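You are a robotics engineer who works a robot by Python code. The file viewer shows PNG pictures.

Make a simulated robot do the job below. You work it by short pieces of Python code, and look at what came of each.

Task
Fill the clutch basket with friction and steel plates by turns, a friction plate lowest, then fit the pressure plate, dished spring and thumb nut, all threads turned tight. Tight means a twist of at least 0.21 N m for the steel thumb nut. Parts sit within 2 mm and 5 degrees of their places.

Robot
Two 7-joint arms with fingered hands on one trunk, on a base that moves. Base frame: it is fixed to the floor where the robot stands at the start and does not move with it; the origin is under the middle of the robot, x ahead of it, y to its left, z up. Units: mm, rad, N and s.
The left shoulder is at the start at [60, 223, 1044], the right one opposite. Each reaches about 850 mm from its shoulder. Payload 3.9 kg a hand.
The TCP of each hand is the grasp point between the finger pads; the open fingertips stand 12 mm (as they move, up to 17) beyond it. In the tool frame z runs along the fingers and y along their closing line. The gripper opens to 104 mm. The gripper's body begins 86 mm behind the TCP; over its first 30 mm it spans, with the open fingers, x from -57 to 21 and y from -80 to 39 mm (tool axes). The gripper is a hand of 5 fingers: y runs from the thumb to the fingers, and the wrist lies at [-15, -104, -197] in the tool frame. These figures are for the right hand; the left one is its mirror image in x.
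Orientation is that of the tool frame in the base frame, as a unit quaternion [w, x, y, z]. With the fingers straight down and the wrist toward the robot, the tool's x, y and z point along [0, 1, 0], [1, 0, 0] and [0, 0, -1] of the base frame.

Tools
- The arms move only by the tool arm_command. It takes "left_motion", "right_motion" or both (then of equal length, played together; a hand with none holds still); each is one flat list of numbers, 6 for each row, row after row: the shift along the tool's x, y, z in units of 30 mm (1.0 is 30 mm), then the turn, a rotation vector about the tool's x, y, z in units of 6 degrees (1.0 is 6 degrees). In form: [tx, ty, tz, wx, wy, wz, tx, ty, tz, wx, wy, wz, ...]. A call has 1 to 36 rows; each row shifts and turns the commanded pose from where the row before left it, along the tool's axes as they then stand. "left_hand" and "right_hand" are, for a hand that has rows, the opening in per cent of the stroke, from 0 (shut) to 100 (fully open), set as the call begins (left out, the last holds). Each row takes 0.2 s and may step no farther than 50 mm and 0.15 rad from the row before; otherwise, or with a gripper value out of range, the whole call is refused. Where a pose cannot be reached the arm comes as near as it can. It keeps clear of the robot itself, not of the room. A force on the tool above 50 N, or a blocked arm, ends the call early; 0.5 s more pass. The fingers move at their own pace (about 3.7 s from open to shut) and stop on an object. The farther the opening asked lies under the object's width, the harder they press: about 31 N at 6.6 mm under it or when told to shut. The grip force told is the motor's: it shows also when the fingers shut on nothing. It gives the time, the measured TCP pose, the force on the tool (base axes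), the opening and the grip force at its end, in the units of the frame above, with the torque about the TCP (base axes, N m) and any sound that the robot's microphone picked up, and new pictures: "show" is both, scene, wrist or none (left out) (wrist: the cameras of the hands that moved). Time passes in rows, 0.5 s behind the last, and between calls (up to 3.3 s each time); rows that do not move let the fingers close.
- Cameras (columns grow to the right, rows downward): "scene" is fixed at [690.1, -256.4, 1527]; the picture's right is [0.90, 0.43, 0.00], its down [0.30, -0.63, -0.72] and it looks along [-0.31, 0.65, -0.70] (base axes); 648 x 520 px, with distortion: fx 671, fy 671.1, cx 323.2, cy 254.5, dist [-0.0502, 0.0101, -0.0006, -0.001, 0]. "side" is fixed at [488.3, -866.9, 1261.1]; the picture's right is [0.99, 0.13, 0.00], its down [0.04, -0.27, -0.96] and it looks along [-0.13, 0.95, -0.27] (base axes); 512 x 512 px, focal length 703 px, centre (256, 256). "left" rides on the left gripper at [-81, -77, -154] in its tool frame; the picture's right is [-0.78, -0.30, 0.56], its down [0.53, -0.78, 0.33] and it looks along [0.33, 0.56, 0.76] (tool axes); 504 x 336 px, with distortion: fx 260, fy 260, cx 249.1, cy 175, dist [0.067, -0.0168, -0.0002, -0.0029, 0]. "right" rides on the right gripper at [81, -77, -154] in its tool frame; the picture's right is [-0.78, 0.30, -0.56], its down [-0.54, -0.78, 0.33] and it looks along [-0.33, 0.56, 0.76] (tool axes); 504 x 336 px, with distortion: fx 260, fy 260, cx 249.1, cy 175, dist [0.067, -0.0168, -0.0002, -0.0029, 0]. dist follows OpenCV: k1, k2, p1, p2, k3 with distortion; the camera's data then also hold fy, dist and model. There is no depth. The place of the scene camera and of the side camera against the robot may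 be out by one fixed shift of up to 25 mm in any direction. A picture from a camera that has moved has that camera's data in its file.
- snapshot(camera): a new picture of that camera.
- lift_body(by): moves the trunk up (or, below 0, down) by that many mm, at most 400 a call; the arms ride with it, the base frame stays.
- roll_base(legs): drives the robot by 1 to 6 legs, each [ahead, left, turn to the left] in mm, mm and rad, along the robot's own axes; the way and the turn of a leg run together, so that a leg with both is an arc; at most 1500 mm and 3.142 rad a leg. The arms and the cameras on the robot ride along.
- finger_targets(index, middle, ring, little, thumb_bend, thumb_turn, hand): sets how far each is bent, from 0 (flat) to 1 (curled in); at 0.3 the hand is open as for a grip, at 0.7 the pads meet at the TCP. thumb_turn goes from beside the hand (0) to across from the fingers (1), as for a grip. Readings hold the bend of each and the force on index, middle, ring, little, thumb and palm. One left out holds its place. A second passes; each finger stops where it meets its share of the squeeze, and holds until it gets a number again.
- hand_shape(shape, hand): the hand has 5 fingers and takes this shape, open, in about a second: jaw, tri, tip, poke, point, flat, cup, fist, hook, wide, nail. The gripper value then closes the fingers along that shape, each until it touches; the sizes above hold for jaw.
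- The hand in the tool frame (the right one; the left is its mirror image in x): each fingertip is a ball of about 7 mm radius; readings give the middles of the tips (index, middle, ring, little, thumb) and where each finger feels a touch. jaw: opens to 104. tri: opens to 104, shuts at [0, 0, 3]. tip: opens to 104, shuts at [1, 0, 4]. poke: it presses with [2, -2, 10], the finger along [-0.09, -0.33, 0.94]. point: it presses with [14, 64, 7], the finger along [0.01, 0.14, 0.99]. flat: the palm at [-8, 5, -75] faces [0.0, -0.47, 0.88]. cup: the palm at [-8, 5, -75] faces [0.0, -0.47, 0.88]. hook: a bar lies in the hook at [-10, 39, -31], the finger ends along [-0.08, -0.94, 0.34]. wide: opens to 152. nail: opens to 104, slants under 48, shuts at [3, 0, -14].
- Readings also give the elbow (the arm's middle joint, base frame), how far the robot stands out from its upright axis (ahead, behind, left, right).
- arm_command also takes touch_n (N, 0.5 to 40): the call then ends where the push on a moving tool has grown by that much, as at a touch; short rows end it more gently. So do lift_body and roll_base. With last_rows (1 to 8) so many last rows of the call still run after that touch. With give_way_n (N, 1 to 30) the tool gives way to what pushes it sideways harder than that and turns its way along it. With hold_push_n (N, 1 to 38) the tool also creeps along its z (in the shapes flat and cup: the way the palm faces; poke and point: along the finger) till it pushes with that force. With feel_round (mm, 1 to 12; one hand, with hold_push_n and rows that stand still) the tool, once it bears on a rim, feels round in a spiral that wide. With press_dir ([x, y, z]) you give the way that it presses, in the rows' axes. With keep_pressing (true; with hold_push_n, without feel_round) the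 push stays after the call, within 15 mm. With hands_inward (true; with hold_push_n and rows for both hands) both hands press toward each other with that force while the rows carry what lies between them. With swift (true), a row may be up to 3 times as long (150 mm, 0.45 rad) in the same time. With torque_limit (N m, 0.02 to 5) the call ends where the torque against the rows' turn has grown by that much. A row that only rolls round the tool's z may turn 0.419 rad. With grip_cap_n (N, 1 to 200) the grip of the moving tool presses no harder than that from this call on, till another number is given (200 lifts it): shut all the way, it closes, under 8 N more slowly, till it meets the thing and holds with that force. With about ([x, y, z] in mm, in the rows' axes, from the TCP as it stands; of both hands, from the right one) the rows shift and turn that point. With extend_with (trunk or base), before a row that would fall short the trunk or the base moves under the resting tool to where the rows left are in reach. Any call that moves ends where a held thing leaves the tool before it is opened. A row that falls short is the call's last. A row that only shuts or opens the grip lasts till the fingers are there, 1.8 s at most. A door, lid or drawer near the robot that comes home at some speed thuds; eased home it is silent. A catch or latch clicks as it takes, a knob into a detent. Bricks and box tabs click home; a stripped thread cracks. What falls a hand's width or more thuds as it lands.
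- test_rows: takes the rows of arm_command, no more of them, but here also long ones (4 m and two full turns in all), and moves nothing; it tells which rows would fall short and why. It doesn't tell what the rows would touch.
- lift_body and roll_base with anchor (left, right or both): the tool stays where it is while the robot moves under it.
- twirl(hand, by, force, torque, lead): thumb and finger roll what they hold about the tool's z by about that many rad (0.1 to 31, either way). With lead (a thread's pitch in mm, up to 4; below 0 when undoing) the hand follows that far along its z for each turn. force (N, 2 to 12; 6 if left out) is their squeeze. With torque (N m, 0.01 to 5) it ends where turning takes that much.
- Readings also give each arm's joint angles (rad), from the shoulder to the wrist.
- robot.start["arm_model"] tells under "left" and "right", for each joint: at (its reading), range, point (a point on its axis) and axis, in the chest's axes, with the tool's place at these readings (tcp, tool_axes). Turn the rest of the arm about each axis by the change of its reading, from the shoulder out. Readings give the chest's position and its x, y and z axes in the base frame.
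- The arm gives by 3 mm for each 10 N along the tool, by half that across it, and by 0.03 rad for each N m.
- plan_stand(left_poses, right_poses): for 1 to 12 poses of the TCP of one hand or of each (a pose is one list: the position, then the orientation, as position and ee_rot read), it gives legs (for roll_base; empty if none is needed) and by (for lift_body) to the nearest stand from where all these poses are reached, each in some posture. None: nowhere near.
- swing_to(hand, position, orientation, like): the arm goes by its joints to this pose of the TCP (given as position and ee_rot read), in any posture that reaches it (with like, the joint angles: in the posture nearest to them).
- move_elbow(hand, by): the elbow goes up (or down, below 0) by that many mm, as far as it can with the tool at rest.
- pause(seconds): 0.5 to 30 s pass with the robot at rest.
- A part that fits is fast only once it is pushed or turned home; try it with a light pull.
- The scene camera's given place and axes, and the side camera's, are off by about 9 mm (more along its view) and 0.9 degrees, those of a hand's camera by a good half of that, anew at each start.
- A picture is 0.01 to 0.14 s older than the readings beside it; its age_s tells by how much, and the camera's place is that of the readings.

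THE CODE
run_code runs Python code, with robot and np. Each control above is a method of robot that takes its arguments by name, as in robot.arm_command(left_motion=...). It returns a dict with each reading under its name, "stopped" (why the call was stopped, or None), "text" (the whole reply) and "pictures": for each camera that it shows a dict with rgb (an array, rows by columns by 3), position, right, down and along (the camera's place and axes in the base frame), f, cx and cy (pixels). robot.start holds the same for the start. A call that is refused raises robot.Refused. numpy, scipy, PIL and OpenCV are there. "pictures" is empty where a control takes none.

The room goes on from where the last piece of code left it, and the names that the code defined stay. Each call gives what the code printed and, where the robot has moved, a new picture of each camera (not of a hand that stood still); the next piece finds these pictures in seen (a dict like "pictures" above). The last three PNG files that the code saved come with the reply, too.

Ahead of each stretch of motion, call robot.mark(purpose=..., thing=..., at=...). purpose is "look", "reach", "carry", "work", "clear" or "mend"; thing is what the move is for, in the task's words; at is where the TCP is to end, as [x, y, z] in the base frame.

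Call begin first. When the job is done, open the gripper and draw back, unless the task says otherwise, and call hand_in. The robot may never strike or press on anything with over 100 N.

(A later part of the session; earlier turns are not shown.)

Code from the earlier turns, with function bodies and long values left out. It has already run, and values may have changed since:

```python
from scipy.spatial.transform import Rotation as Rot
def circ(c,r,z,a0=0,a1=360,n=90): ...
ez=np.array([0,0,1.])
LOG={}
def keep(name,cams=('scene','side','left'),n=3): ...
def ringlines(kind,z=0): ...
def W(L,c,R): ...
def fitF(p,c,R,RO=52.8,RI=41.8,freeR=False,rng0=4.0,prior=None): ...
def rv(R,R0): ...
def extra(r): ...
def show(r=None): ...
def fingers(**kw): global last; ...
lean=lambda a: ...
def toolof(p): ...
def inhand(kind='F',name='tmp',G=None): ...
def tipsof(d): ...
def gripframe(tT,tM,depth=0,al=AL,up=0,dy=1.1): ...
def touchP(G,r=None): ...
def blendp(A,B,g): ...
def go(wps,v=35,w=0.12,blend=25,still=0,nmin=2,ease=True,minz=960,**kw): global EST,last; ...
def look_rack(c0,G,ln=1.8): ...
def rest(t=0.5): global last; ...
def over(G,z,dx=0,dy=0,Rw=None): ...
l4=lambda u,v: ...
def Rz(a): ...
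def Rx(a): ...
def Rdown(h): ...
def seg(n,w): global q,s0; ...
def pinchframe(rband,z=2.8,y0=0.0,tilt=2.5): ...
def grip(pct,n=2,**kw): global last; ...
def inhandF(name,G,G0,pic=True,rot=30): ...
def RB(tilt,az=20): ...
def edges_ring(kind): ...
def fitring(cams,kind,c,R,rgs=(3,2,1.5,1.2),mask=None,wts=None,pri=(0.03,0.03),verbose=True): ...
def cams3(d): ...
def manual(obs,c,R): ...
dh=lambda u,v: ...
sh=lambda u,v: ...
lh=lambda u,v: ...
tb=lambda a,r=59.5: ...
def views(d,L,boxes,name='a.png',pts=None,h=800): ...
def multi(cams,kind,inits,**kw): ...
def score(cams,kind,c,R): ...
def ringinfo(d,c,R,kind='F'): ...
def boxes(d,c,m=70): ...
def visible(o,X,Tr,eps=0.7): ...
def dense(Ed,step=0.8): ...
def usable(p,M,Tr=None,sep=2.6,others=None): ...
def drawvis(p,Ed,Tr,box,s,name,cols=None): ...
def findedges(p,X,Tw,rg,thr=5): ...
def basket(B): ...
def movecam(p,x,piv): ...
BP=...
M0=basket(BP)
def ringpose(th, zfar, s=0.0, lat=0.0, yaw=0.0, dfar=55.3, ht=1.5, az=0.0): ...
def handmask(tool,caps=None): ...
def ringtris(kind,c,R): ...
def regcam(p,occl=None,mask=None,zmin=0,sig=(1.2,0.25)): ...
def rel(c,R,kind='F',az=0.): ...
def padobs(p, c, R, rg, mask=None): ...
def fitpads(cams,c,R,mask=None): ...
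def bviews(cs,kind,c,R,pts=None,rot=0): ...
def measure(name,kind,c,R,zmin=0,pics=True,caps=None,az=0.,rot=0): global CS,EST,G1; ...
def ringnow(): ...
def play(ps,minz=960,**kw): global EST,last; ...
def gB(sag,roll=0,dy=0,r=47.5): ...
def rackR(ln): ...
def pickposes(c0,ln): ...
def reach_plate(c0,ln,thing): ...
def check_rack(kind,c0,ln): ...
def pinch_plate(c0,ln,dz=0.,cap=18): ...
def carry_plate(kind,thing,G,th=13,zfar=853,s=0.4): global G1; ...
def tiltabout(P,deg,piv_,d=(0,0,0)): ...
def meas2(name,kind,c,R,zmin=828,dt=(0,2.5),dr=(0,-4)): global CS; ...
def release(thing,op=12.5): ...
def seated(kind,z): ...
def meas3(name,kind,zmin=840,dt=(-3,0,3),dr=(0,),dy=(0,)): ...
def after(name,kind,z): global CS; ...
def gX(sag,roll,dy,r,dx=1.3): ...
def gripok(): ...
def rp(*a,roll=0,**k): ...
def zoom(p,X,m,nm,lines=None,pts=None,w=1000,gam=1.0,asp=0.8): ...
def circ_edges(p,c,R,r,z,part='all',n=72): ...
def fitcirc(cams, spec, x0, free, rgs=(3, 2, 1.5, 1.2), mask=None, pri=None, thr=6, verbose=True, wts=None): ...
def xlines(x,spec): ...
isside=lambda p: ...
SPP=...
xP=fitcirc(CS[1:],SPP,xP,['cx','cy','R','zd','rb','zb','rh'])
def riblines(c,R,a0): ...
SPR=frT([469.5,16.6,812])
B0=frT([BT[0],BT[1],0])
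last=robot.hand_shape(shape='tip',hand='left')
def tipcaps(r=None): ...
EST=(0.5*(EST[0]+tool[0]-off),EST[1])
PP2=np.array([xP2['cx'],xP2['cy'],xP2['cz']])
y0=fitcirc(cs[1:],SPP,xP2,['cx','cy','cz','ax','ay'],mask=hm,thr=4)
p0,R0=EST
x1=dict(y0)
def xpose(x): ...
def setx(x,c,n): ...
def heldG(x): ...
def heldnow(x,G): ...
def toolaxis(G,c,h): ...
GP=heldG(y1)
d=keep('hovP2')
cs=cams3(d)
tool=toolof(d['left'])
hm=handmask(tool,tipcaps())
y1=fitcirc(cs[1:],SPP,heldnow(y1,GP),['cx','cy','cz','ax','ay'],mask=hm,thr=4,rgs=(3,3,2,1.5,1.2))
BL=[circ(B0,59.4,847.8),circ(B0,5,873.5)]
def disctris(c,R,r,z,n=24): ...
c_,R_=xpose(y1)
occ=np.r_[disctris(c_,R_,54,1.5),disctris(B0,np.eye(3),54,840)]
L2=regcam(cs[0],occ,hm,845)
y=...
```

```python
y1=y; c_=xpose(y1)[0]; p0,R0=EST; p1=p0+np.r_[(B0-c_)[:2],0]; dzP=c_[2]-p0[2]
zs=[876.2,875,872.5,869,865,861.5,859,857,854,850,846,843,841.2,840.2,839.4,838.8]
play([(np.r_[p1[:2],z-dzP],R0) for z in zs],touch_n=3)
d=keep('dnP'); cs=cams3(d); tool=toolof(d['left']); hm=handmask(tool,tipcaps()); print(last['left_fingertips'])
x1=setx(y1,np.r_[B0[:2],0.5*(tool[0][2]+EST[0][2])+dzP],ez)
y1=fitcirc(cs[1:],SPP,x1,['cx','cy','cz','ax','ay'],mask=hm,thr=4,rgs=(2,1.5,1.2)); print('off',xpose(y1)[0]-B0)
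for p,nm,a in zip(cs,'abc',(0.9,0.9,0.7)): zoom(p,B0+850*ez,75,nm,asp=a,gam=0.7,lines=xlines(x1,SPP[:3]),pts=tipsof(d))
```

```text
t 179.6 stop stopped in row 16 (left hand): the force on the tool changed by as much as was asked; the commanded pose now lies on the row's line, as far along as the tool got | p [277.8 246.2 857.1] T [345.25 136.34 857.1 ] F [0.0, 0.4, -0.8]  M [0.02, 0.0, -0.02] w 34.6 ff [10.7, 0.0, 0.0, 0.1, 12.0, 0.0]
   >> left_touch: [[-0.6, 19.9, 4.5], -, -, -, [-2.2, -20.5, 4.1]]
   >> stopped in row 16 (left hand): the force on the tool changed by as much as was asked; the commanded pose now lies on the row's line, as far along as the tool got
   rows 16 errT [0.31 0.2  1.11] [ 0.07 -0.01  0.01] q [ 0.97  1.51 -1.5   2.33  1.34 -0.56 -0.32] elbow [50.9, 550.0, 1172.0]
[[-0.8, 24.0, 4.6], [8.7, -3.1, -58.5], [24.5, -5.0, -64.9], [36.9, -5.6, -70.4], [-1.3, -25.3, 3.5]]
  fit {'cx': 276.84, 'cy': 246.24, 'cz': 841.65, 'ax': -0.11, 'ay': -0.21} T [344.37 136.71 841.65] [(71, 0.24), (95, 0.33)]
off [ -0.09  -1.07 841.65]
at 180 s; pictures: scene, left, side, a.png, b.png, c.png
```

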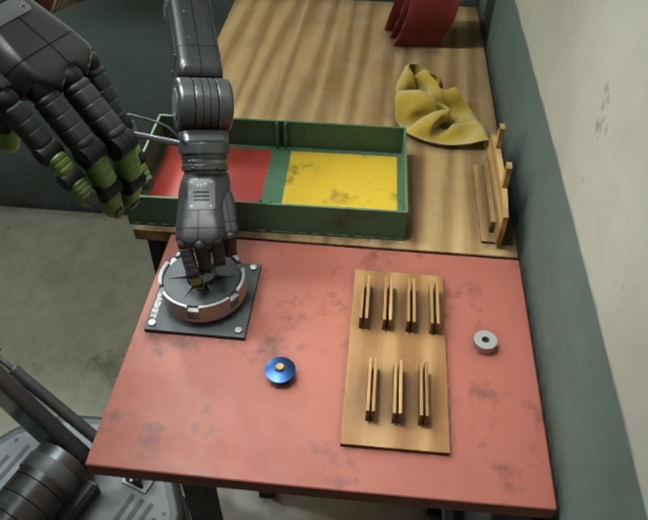

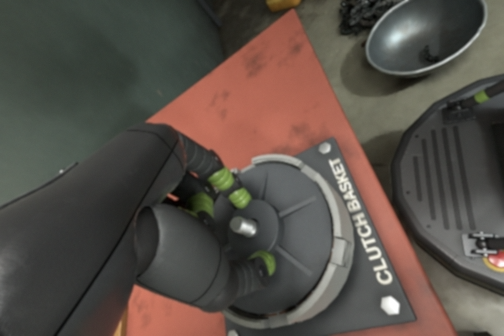

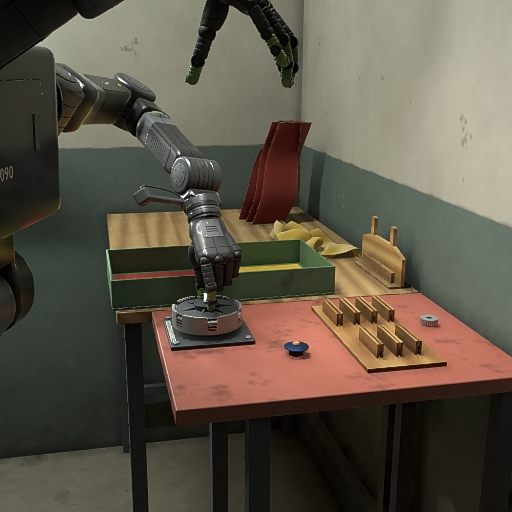

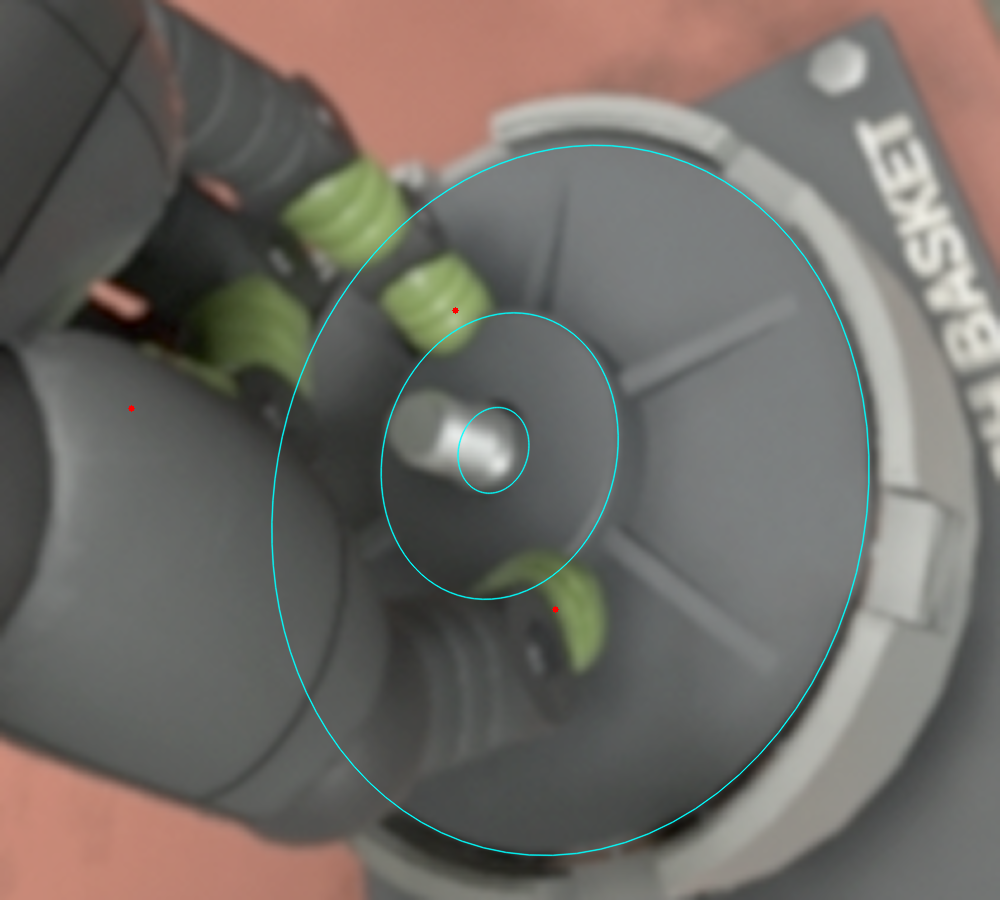

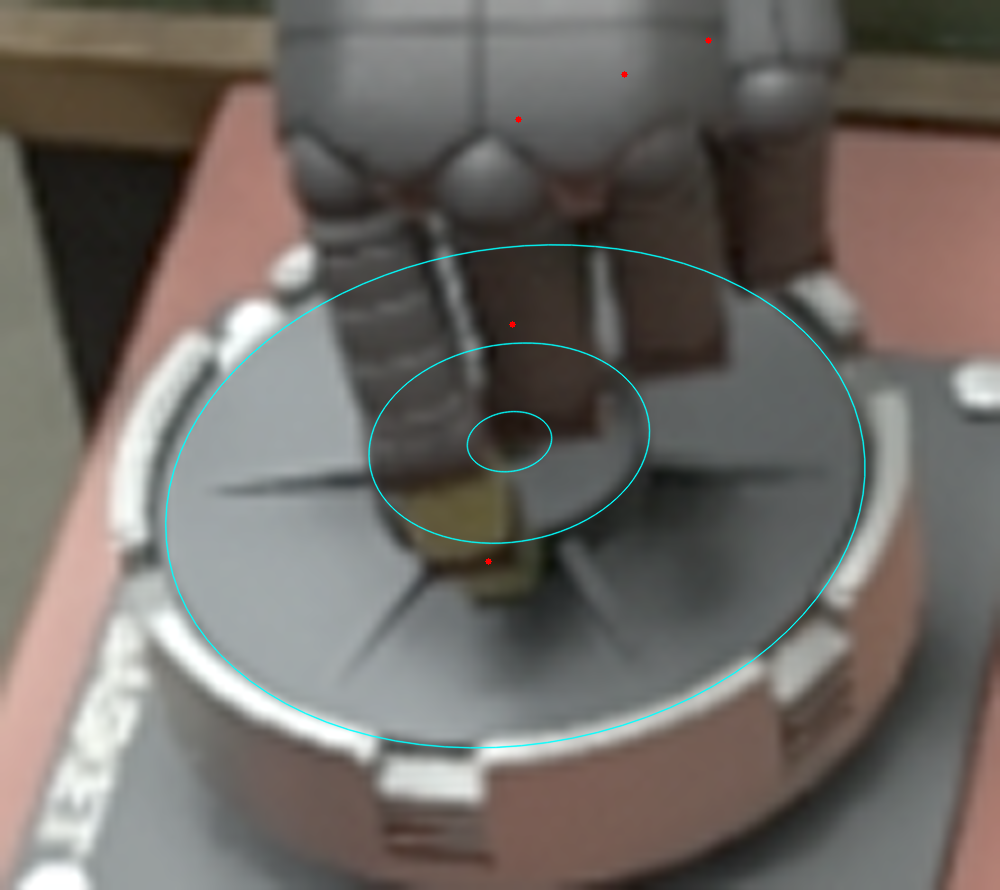

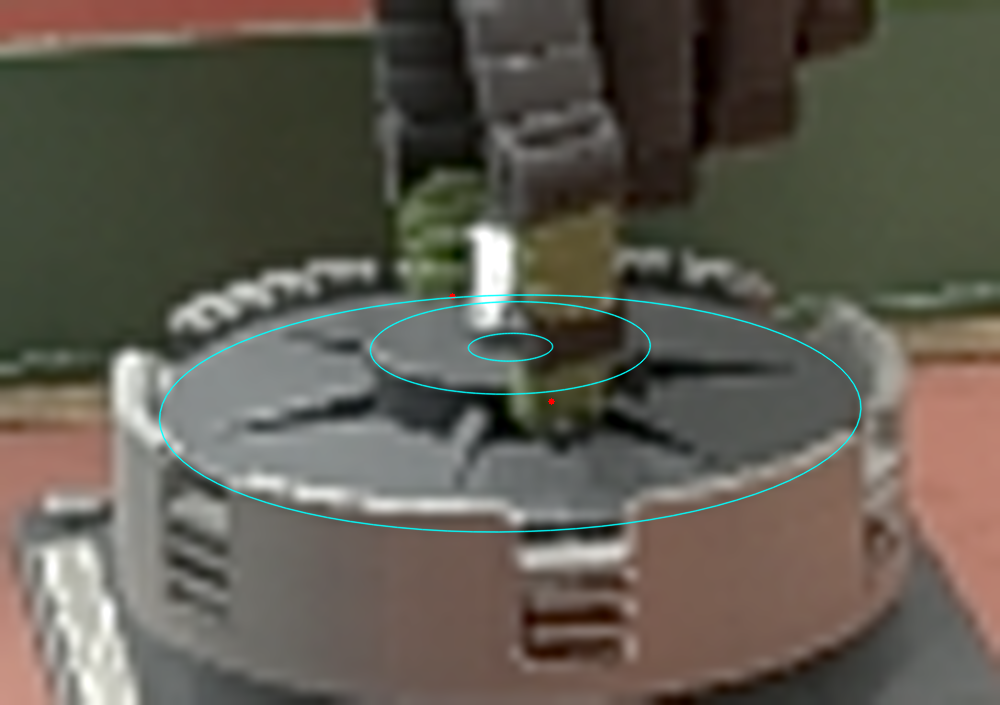

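```python
SSP=[('R','z0','all',60),('rp','zp','far',20)]
x0=dict(cx=SPR[0],cy=SPR[1],cz=814,ax=0,ay=0,R=20,z0=0,rp=5.6,zp=7,rh=6.5,zh=3.5,zl=-1.5)
csF=cams3(LOG['dnP'])[1:]
xS=fitcirc(csF,SSP,x0,['cx','cy','cz','R','rp','zp'],rgs=(2,1.5,1.2))
for k in ('S1rel','F2rel','S2rel','F3rel','F4rel'):
    y=fitcirc(cams3(LOG[k]),SSP,xS,['cx','cy','cz','R','rp','zp'],rgs=(2,1.5,1.2))
SSD=SSP+[('rh','zh'),('R','zl')]
for p,nm,a in zip([cams3(LOG['F4rel'])[0]]+csF,'abc',(1,1,0.8)): zoom(p,SPR,40 if nm=='a' else 32,nm,asp=a,gam=0.6,w=900,lines=xlines(xS,SSD)+[circ(SPR,11,800.4)])
```

```text
fit {'cx': 435.48, 'cy': 176.31, 'cz': 813.04, 'R': 20.01, 'rp': 5.3, 'zp': 6.63} T [469.52  16.74 813.04] [(70, 0.16), (70, 0.2)]
  fit {'cx': 435.35, 'cy': 175.87, 'cz': 813.35, 'R': 20.1, 'rp': 5.67, 'zp': 6.05} T [469.24  16.36 813.35] [(46, 0.31), (70, 0.17), (70, 0.19)]
  fit {'cx': 435.17, 'cy': 175.86, 'cz': 813.27, 'R': 20.27, 'rp': 5.41, 'zp': 6.44} T [469.08  16.41 813.27] [(45, 0.71), (70, 0.18), (70, 0.21)]
  fit {'cx': 435.42, 'cy': 176.58, 'cz': 812.8, 'R': 20.06, 'rp': 5.82, 'zp': 5.99} T [469.56  17.01 812.8 ] [(45, 0.09), (70, 0.18), (70, 0.19)]
  fit {'cx': 435.24, 'cy': 176.61, 'cz': 812.79, 'R': 20.05, 'rp': 4.88, 'zp': 7.08} T [469.4   17.1  812.79] [(29, 0.53), (70, 0.19), (70, 0.18)]
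  fit {'cx': 435.13, 'cy': 176.18, 'cz': 813.05, 'R': 20.2, 'rp': 5.33, 'zp': 6.49} T [469.15  16.73 813.05] [(46, 0.67), (70, 0.2), (70, 0.2)]
at 180 s; pictures: a.png, b.png, c.png
```

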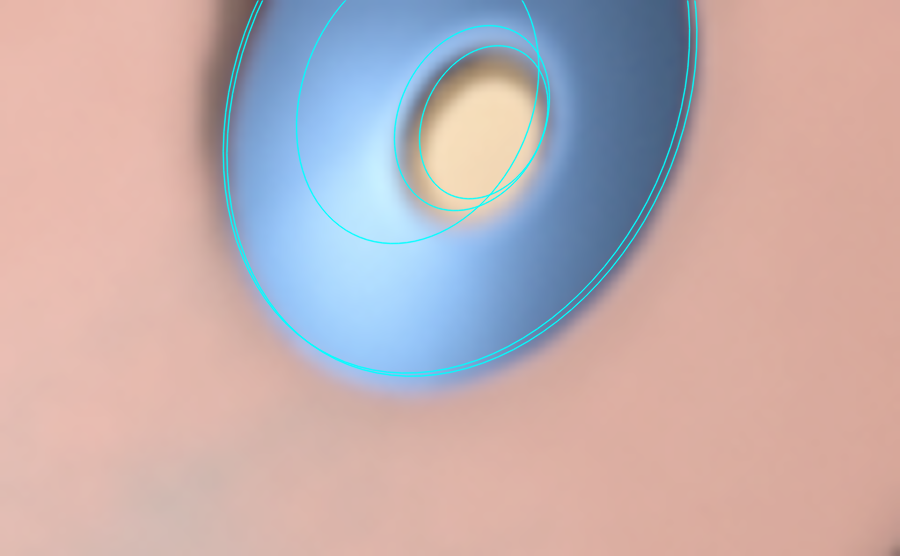

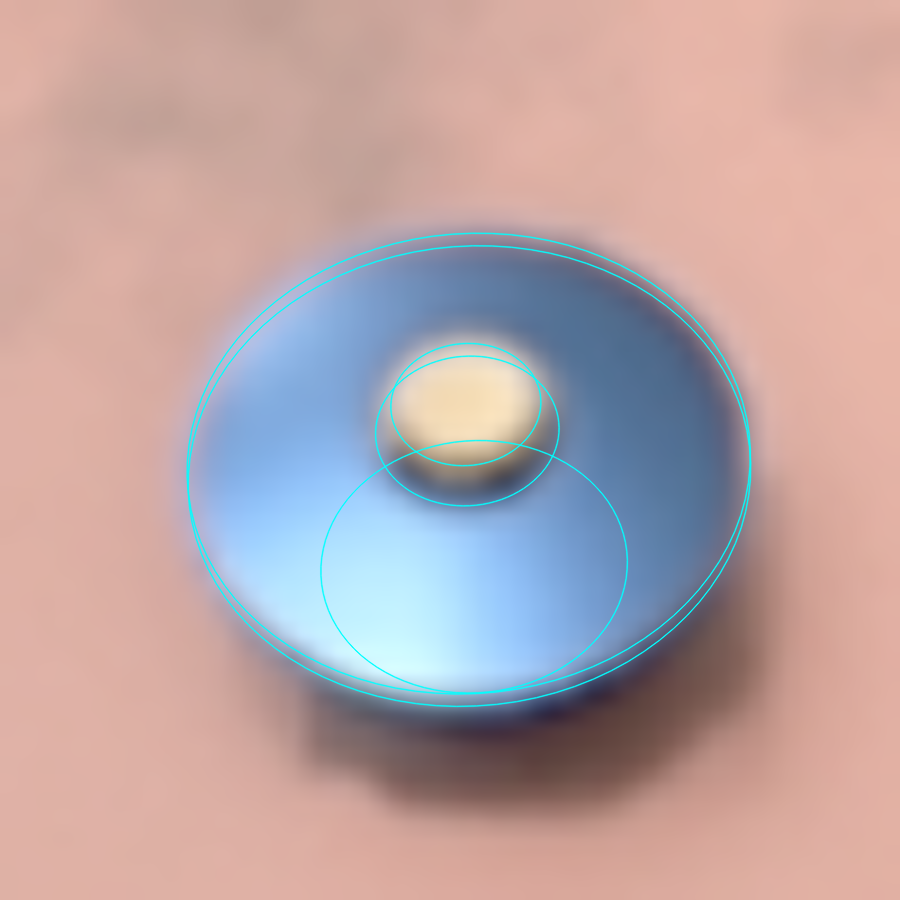

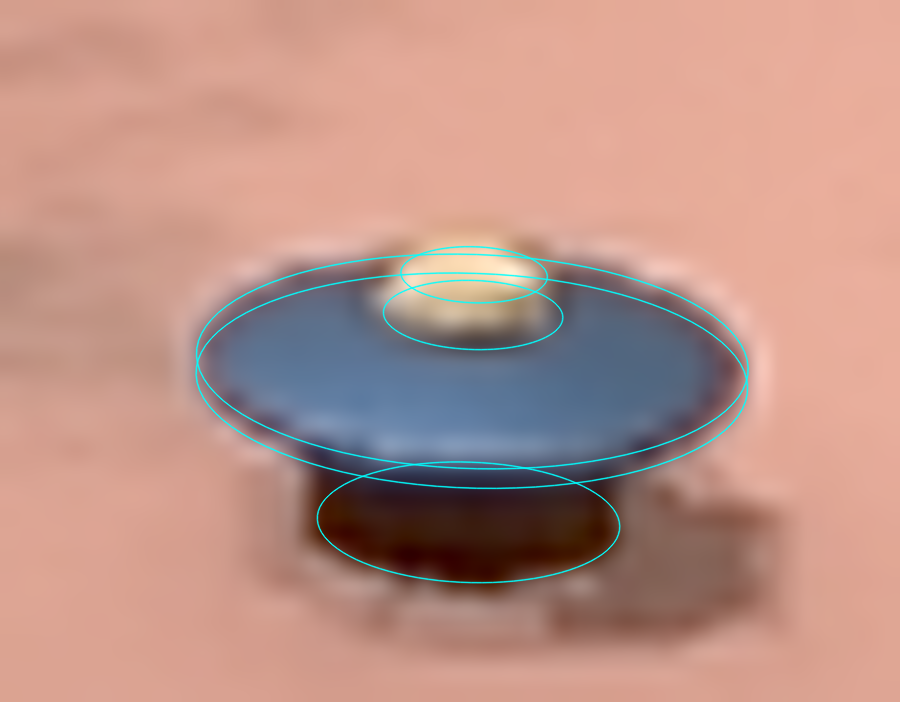

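```python
SPC=np.array([xS['cx'],xS['cy'],0.])
p0,R0=EST
robot.mark(purpose='clear',thing='pressure plate',at=[float(p0[0]),float(p0[1]),893.])
play([(p0+k*ez,R0) for k in (0,0,0.5,3,10,22,34)],left_hand=48)
robot.mark(purpose='reach',thing='dished spring',at=[float(SPC[0]),float(SPC[1]),815.7])
Rs=Rdown(-30)
go([(np.array([330,224,897.]),Rdown(-52)),(SPC+[-8,4,858],Rdown(-32)),(SPC+829*ez,Rs)],v=30,w=0.12,blend=25)
d=keep('hovSp'); cs=cams3(d); tool=toolof(d['left']); hm=handmask(tool,tipcaps()); print(last['left_fingertips'])
y0=fitcirc(cs[1:],SSP,xS,['cx','cy','cz'],mask=hm,thr=5,rgs=(2,1.5,1.2))
y=fitcirc(cs[:1],SSP,xS,['cx','cy'],mask=hm,thr=5); print('in tool',tool[1].T@(xpose(y)[0]-tool[0]),tool[0])
y=fitcirc(cs[:1],SSP,xS,['cx','cy','cz'],mask=hm,thr=5); print('in tool',tool[1].T@(xpose(y)[0]-tool[0]),tool[0])
xPB=fitcirc(cs[1:],SPP,setx(xP,B0+840.3*ez,ez),['cx','cy','cz','ax','ay'],mask=hm,thr=4,rgs=(1.5,1.2))
for p,nm,a in zip(cs,'abc',(0.9,0.9,0.7)): zoom(p,SPC+820*ez,48,nm,asp=a,gam=0.7,lines=xlines(xS,SSP),pts=tipsof(d))
```

```text
t 182.2 stop None | p [277.9 245.6 892.8] T [345.14 135.74 892.8 ] F [-0.4, 0.0, 0.0]  M [-0.01, -0.01, 0.0] w 48.9 ff [0.0, 0.1, 0.1, 0.0, 0.0, 0.1]
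   rows 7 errT [-0.11 -0.6   1.7 ] [-0.11  0.01 -0.  ] q [ 1.02  1.56 -1.44  2.39  1.43 -0.64 -0.32] elbow [36.7, 553.3, 1184.2]
t 185.2 stop None | p [435.2 175.4 829. ] T [468.94  15.97 829.  ] F [0.2, 0.0, 0.1]  M [0.02, 0.03, -0.01] w 48.9 ff [0.0, 0.0, 0.1, 0.0, 0.1, 0.0]
   rows 9 errT [-0.58 -0.76  0.  ] [-0.02  0.11 -0.25] q [ 0.97  0.97 -1.37  2.01  0.73 -0.88  0.67] elbow [182.2, 482.9, 1080.5] pred [ 182.  483. 1082.]
[[0.4, 31.5, 4.0], [9.3, -3.9, -47.1], [25.0, -7.5, -55.6], [35.7, -8.1, -61.9], [0.3, -32.8, 3.3]]
  fit {'cx': 435.66, 'cy': 176.27, 'cz': 813.23} T [469.67  16.64 813.23] [(36, 0.15), (59, 0.2)]
  fit {'cx': 436.34, 'cy': 176.62} T [470.43  16.73 813.04] [(53, 0.09)]
in tool [ 1.82 -0.02 15.31] [435.45 175.05 828.36]
  fit {'cx': 436.43, 'cy': 176.63, 'cz': 812.89} T [470.52  16.71 812.89] [(53, 0.09)]
in tool [ 1.88  0.05 15.47] [435.45 175.05 828.36]
  fit {'cx': 276.77, 'cy': 246.63, 'cz': 841.39, 'ax': 0.15, 'ay': -0.23} T [344.43 137.1  841.39] [(108, 0.21), (141, 0.21)]
at 185 s; pictures: scene, left, side, a.png, b.png, c.png
```

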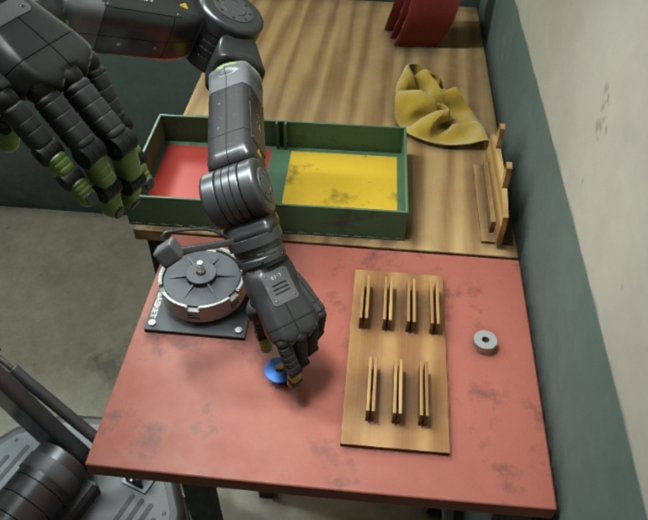

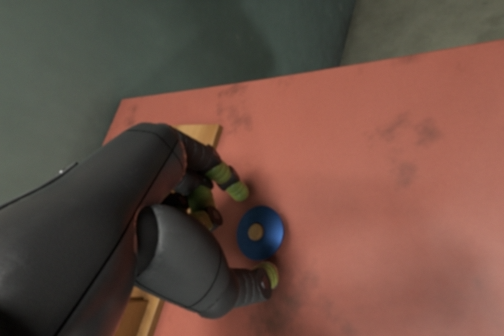

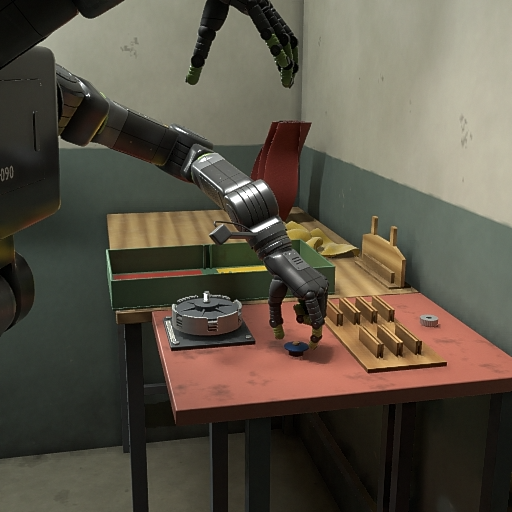

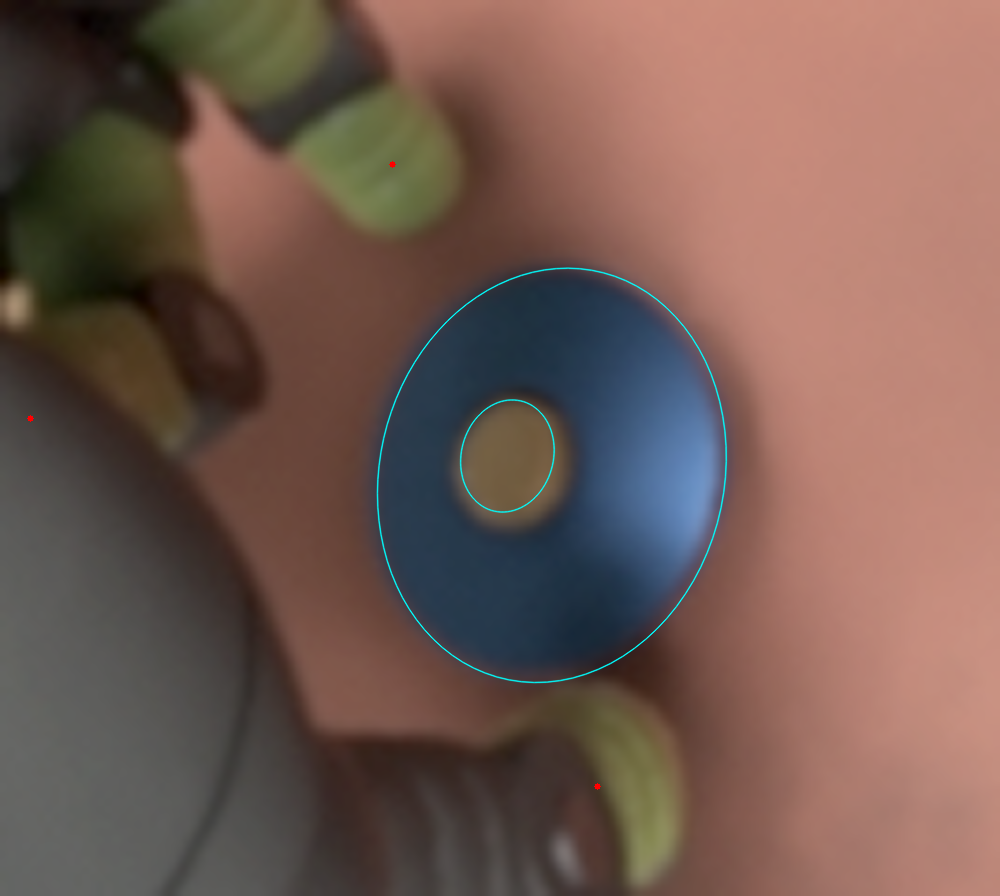

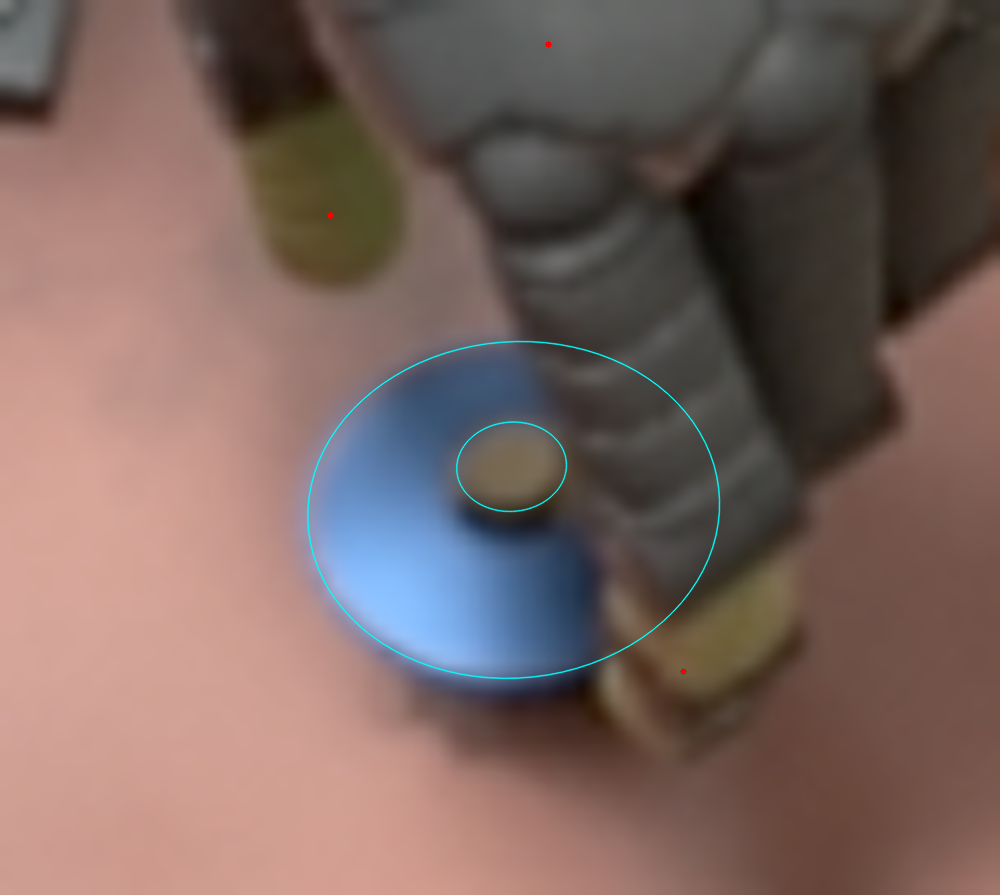

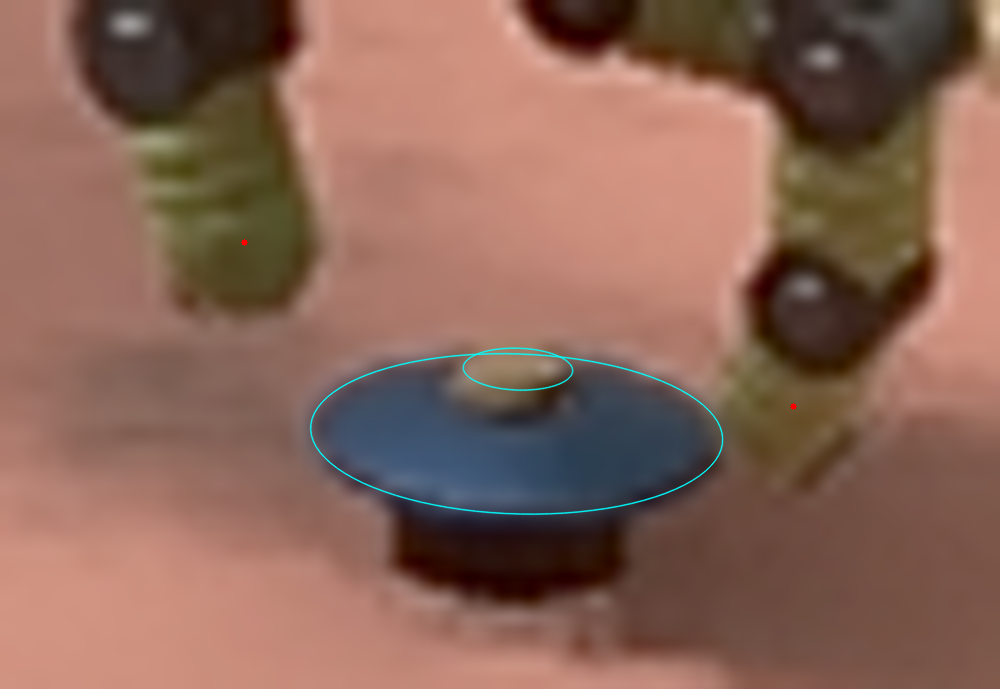

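```python
p0,R0=EST; p1=p0+R0@[2.1,0.3,13.1]
go([(p1,R0)],v=6,blend=0)
d=keep('atSp'); cs=cams3(d); tool=toolof(d['left']); hm=handmask(tool,tipcaps())
y=fitcirc(cs[:1],SSP,xS,['cx','cy','cz'],mask=hm,thr=5); t_=tool[1].T@(xpose(y)[0]-tool[0]); print('in tool',t_,tool[0])
if np.abs(t_-[-0.3,-0.3,2.4]).max()<1.6:
    grip(0,3,grip_cap_n=6)
    d=keep('gSp'); cs=cams3(d); tool=toolof(d['left']); hm=handmask(tool,tipcaps())
    y=fitcirc(cs[:1],SSP,xS,['cx','cy','cz'],mask=hm,thr=5); print('in tool',tool[1].T@(xpose(y)[0]-tool[0]),tool[0])
for p,nm,a in zip(cs,'abc',(0.9,0.9,0.7)): zoom(p,SPC+816*ez,44,nm,asp=a,gam=0.7,lines=xlines(xS,SSP),pts=tipsof(d))
```

```text
t 186.2 stop None | p [435.5 177.1 816. ] T [469.81  17.47 816.  ] F [0.5, 0.6, 1.2]  M [-0.02, -0.02, 0.01] w 48.9 ff [0.1, 0.0, 0.0, 0.1, 0.0, 0.0]
   rows 4 errT [-1.28 -0.08  0.1 ] [-0.14  0.16 -0.15] q [ 0.94  0.97 -1.38  1.98  0.71 -0.85  0.67] elbow [181.4, 480.6, 1073.6] pred [ 181.  481. 1076.]
  fit {'cx': 435.64, 'cy': 176.45, 'cz': 812.72} T [469.72  16.81 812.72] [(53, 0.17)]
in tool [-0.56  0.28  2.64] [435.69 177.08 815.35]
t 188.2 stop None | p [435.5 177.5 815.4] T [469.94  17.85 815.4 ] F [-2.4, 0.4, 0.1] [-0.76, 0.42, 0.11] M [0.0, -0.02, 0.01] w 29.1 ff [3.0, 0.0, 0.0, 0.0, 5.2, 0.1]
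   >> left_touch: [[-0.5, 11.3, 2.6], -, -, -, [-1.2, -16.3, 2.4]]
   tips [[0.3, 17.4, 3.4], [8.7, -2.2, -57.9], [24.8, -6.4, -64.2], [36.3, -6.5, -69.6], [0.3, -23.0, 2.0]] grip 6.0
  fit {'cx': 430.76, 'cy': 176.16, 'cz': 819.18} T [465.03  18.2  819.18] [(21, 0.33)]
in tool [-5.03 -3.17 -4.33] [436.02 178.9  814.83]
at 188 s; pictures: scene, left, side, a.png, b.png, c.png
```

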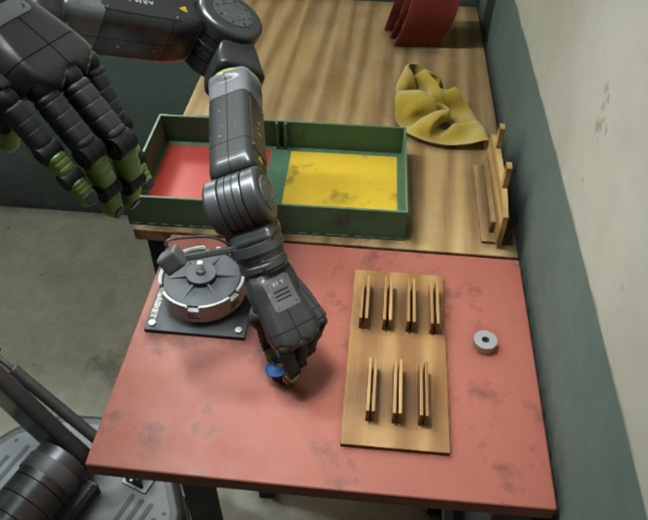

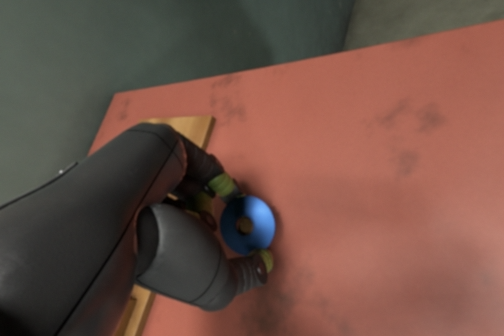

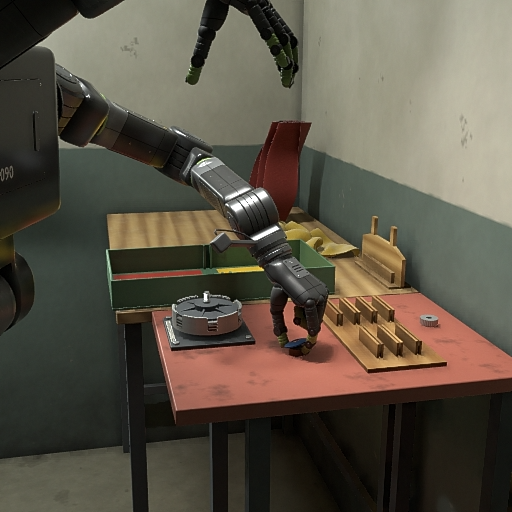

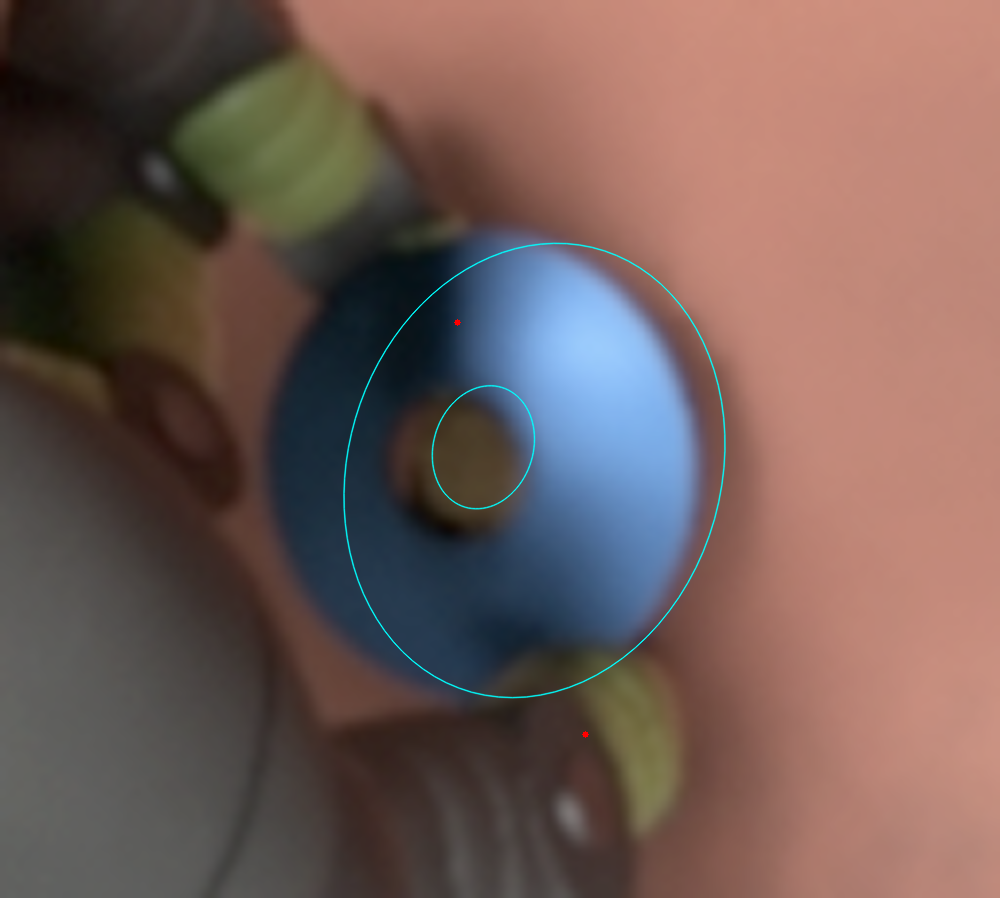

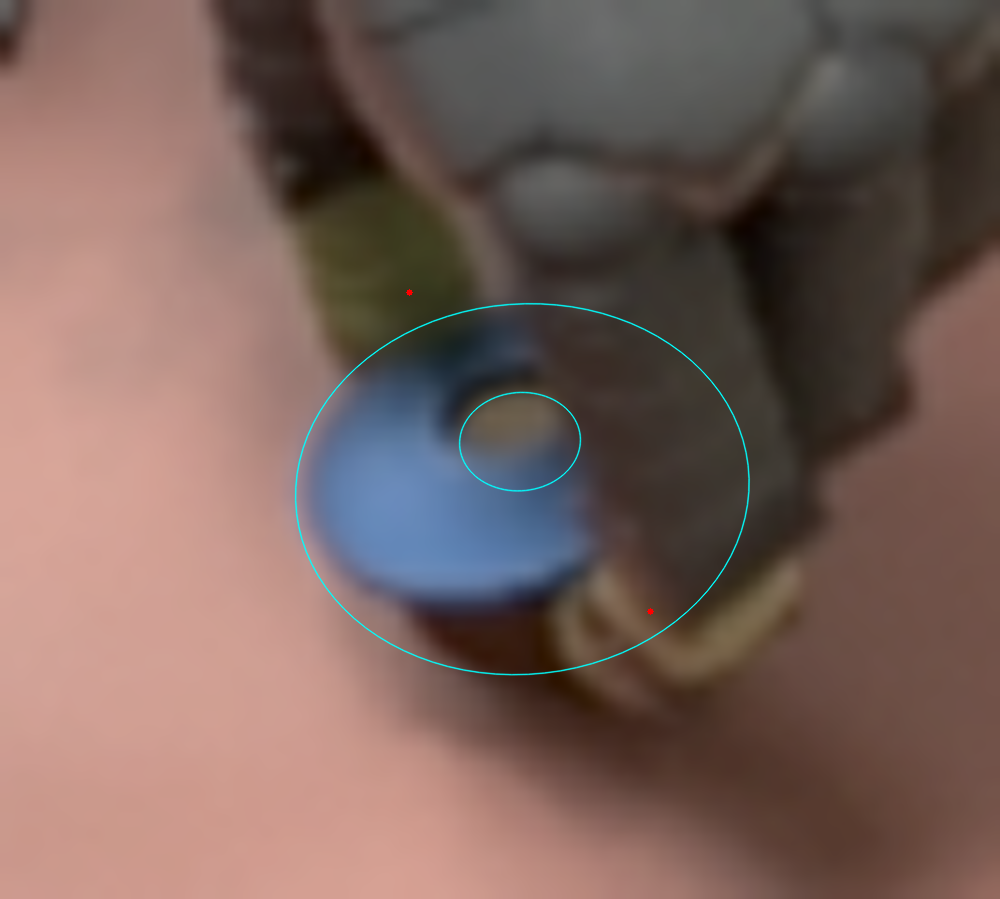

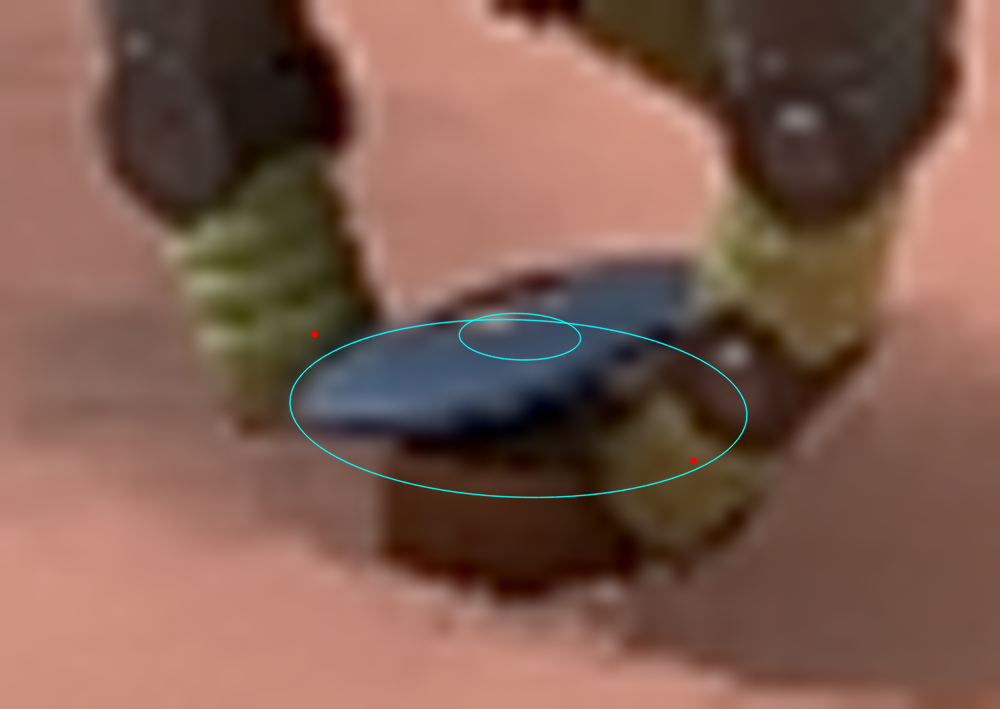

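```python
p0,R0=EST; R1=R0@Rx(-1.3); print('index,thumb dz',(R1-R0)[2]@[0,24,4],(R1-R0)[2]@[0,-24,3])
p1=p0+2.3*ez+0.3*R0[:,1]
robot.mark(purpose='mend',thing='dished spring',at=[float(x) for x in p1])
play([(p0,R0),(p0,R0),(p0,R0),(p0,R0),blendp((p0,R0),(p1,R1),0.5),(p1,R1)],left_hand=46)
d=keep('atSp2'); cs=cams3(d); tool=toolof(d['left']); hm=handmask(tool,tipcaps()); print(last['left_fingertips'])
y0=fitcirc(cs[1:],SSP,xS,['cx','cy','cz','ax','ay'],mask=hm,thr=5,rgs=(2,1.5,1.2))
y=fitcirc(cs[:1],SSP,xS,['cx','cy','cz'],mask=hm,thr=5); t_=tool[1].T@(xpose(y)[0]-tool[0]); print('in tool',t_,tool[0],tipsof(d)[[0,4]])
for p,nm,a in zip(cs,'abc',(0.9,0.9,0.7)): zoom(p,SPC+816*ez,44,nm,asp=a,gam=0.7,lines=xlines(xS,SSP),pts=tipsof(d))
```

```text
index,thumb dz 0.5454951117814644 -0.5437480292509448
t 190.7 stop None | p [437.2 177.5 817.9] T [471.54  17.26 817.9 ] F [-0.4, -0.6, 0.2]  M [-0.01, 0.01, 0.01] w 47.9 ff [0.0, 0.0, 0.0, 0.1, 0.1, 0.0]
   rows 6 errT [ 0.78 -0.02 -0.34] [-0.23  0.15  0.  ] q [ 0.93  0.98 -1.37  1.99  0.69 -0.83  0.68] elbow [177.6, 483.8, 1076.6]
[[-0.4, 30.9, 4.3], [9.1, -4.3, -48.1], [24.7, -6.6, -55.5], [37.4, -8.5, -62.2], [1.0, -31.6, 3.0]]
  fit {'cx': 434.96, 'cy': 177.6, 'cz': 813.22, 'ax': 0.69, 'ay': 1.07} T [469.47  18.12 813.22] [(37, 0.18), (59, 0.19)]
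  fit {'cx': 435.24, 'cy': 178.83, 'cz': 812.14} T [470.16  19.19 812.14] [(53, 0.1)]
in tool [-0.38 -1.    5.08] [436.21 178.73 817.24] [[462.79 162.79 813.67]
 [409.46 195.43 813.49]]
at 191 s; pictures: scene, left, side, a.png, b.png, c.png
```

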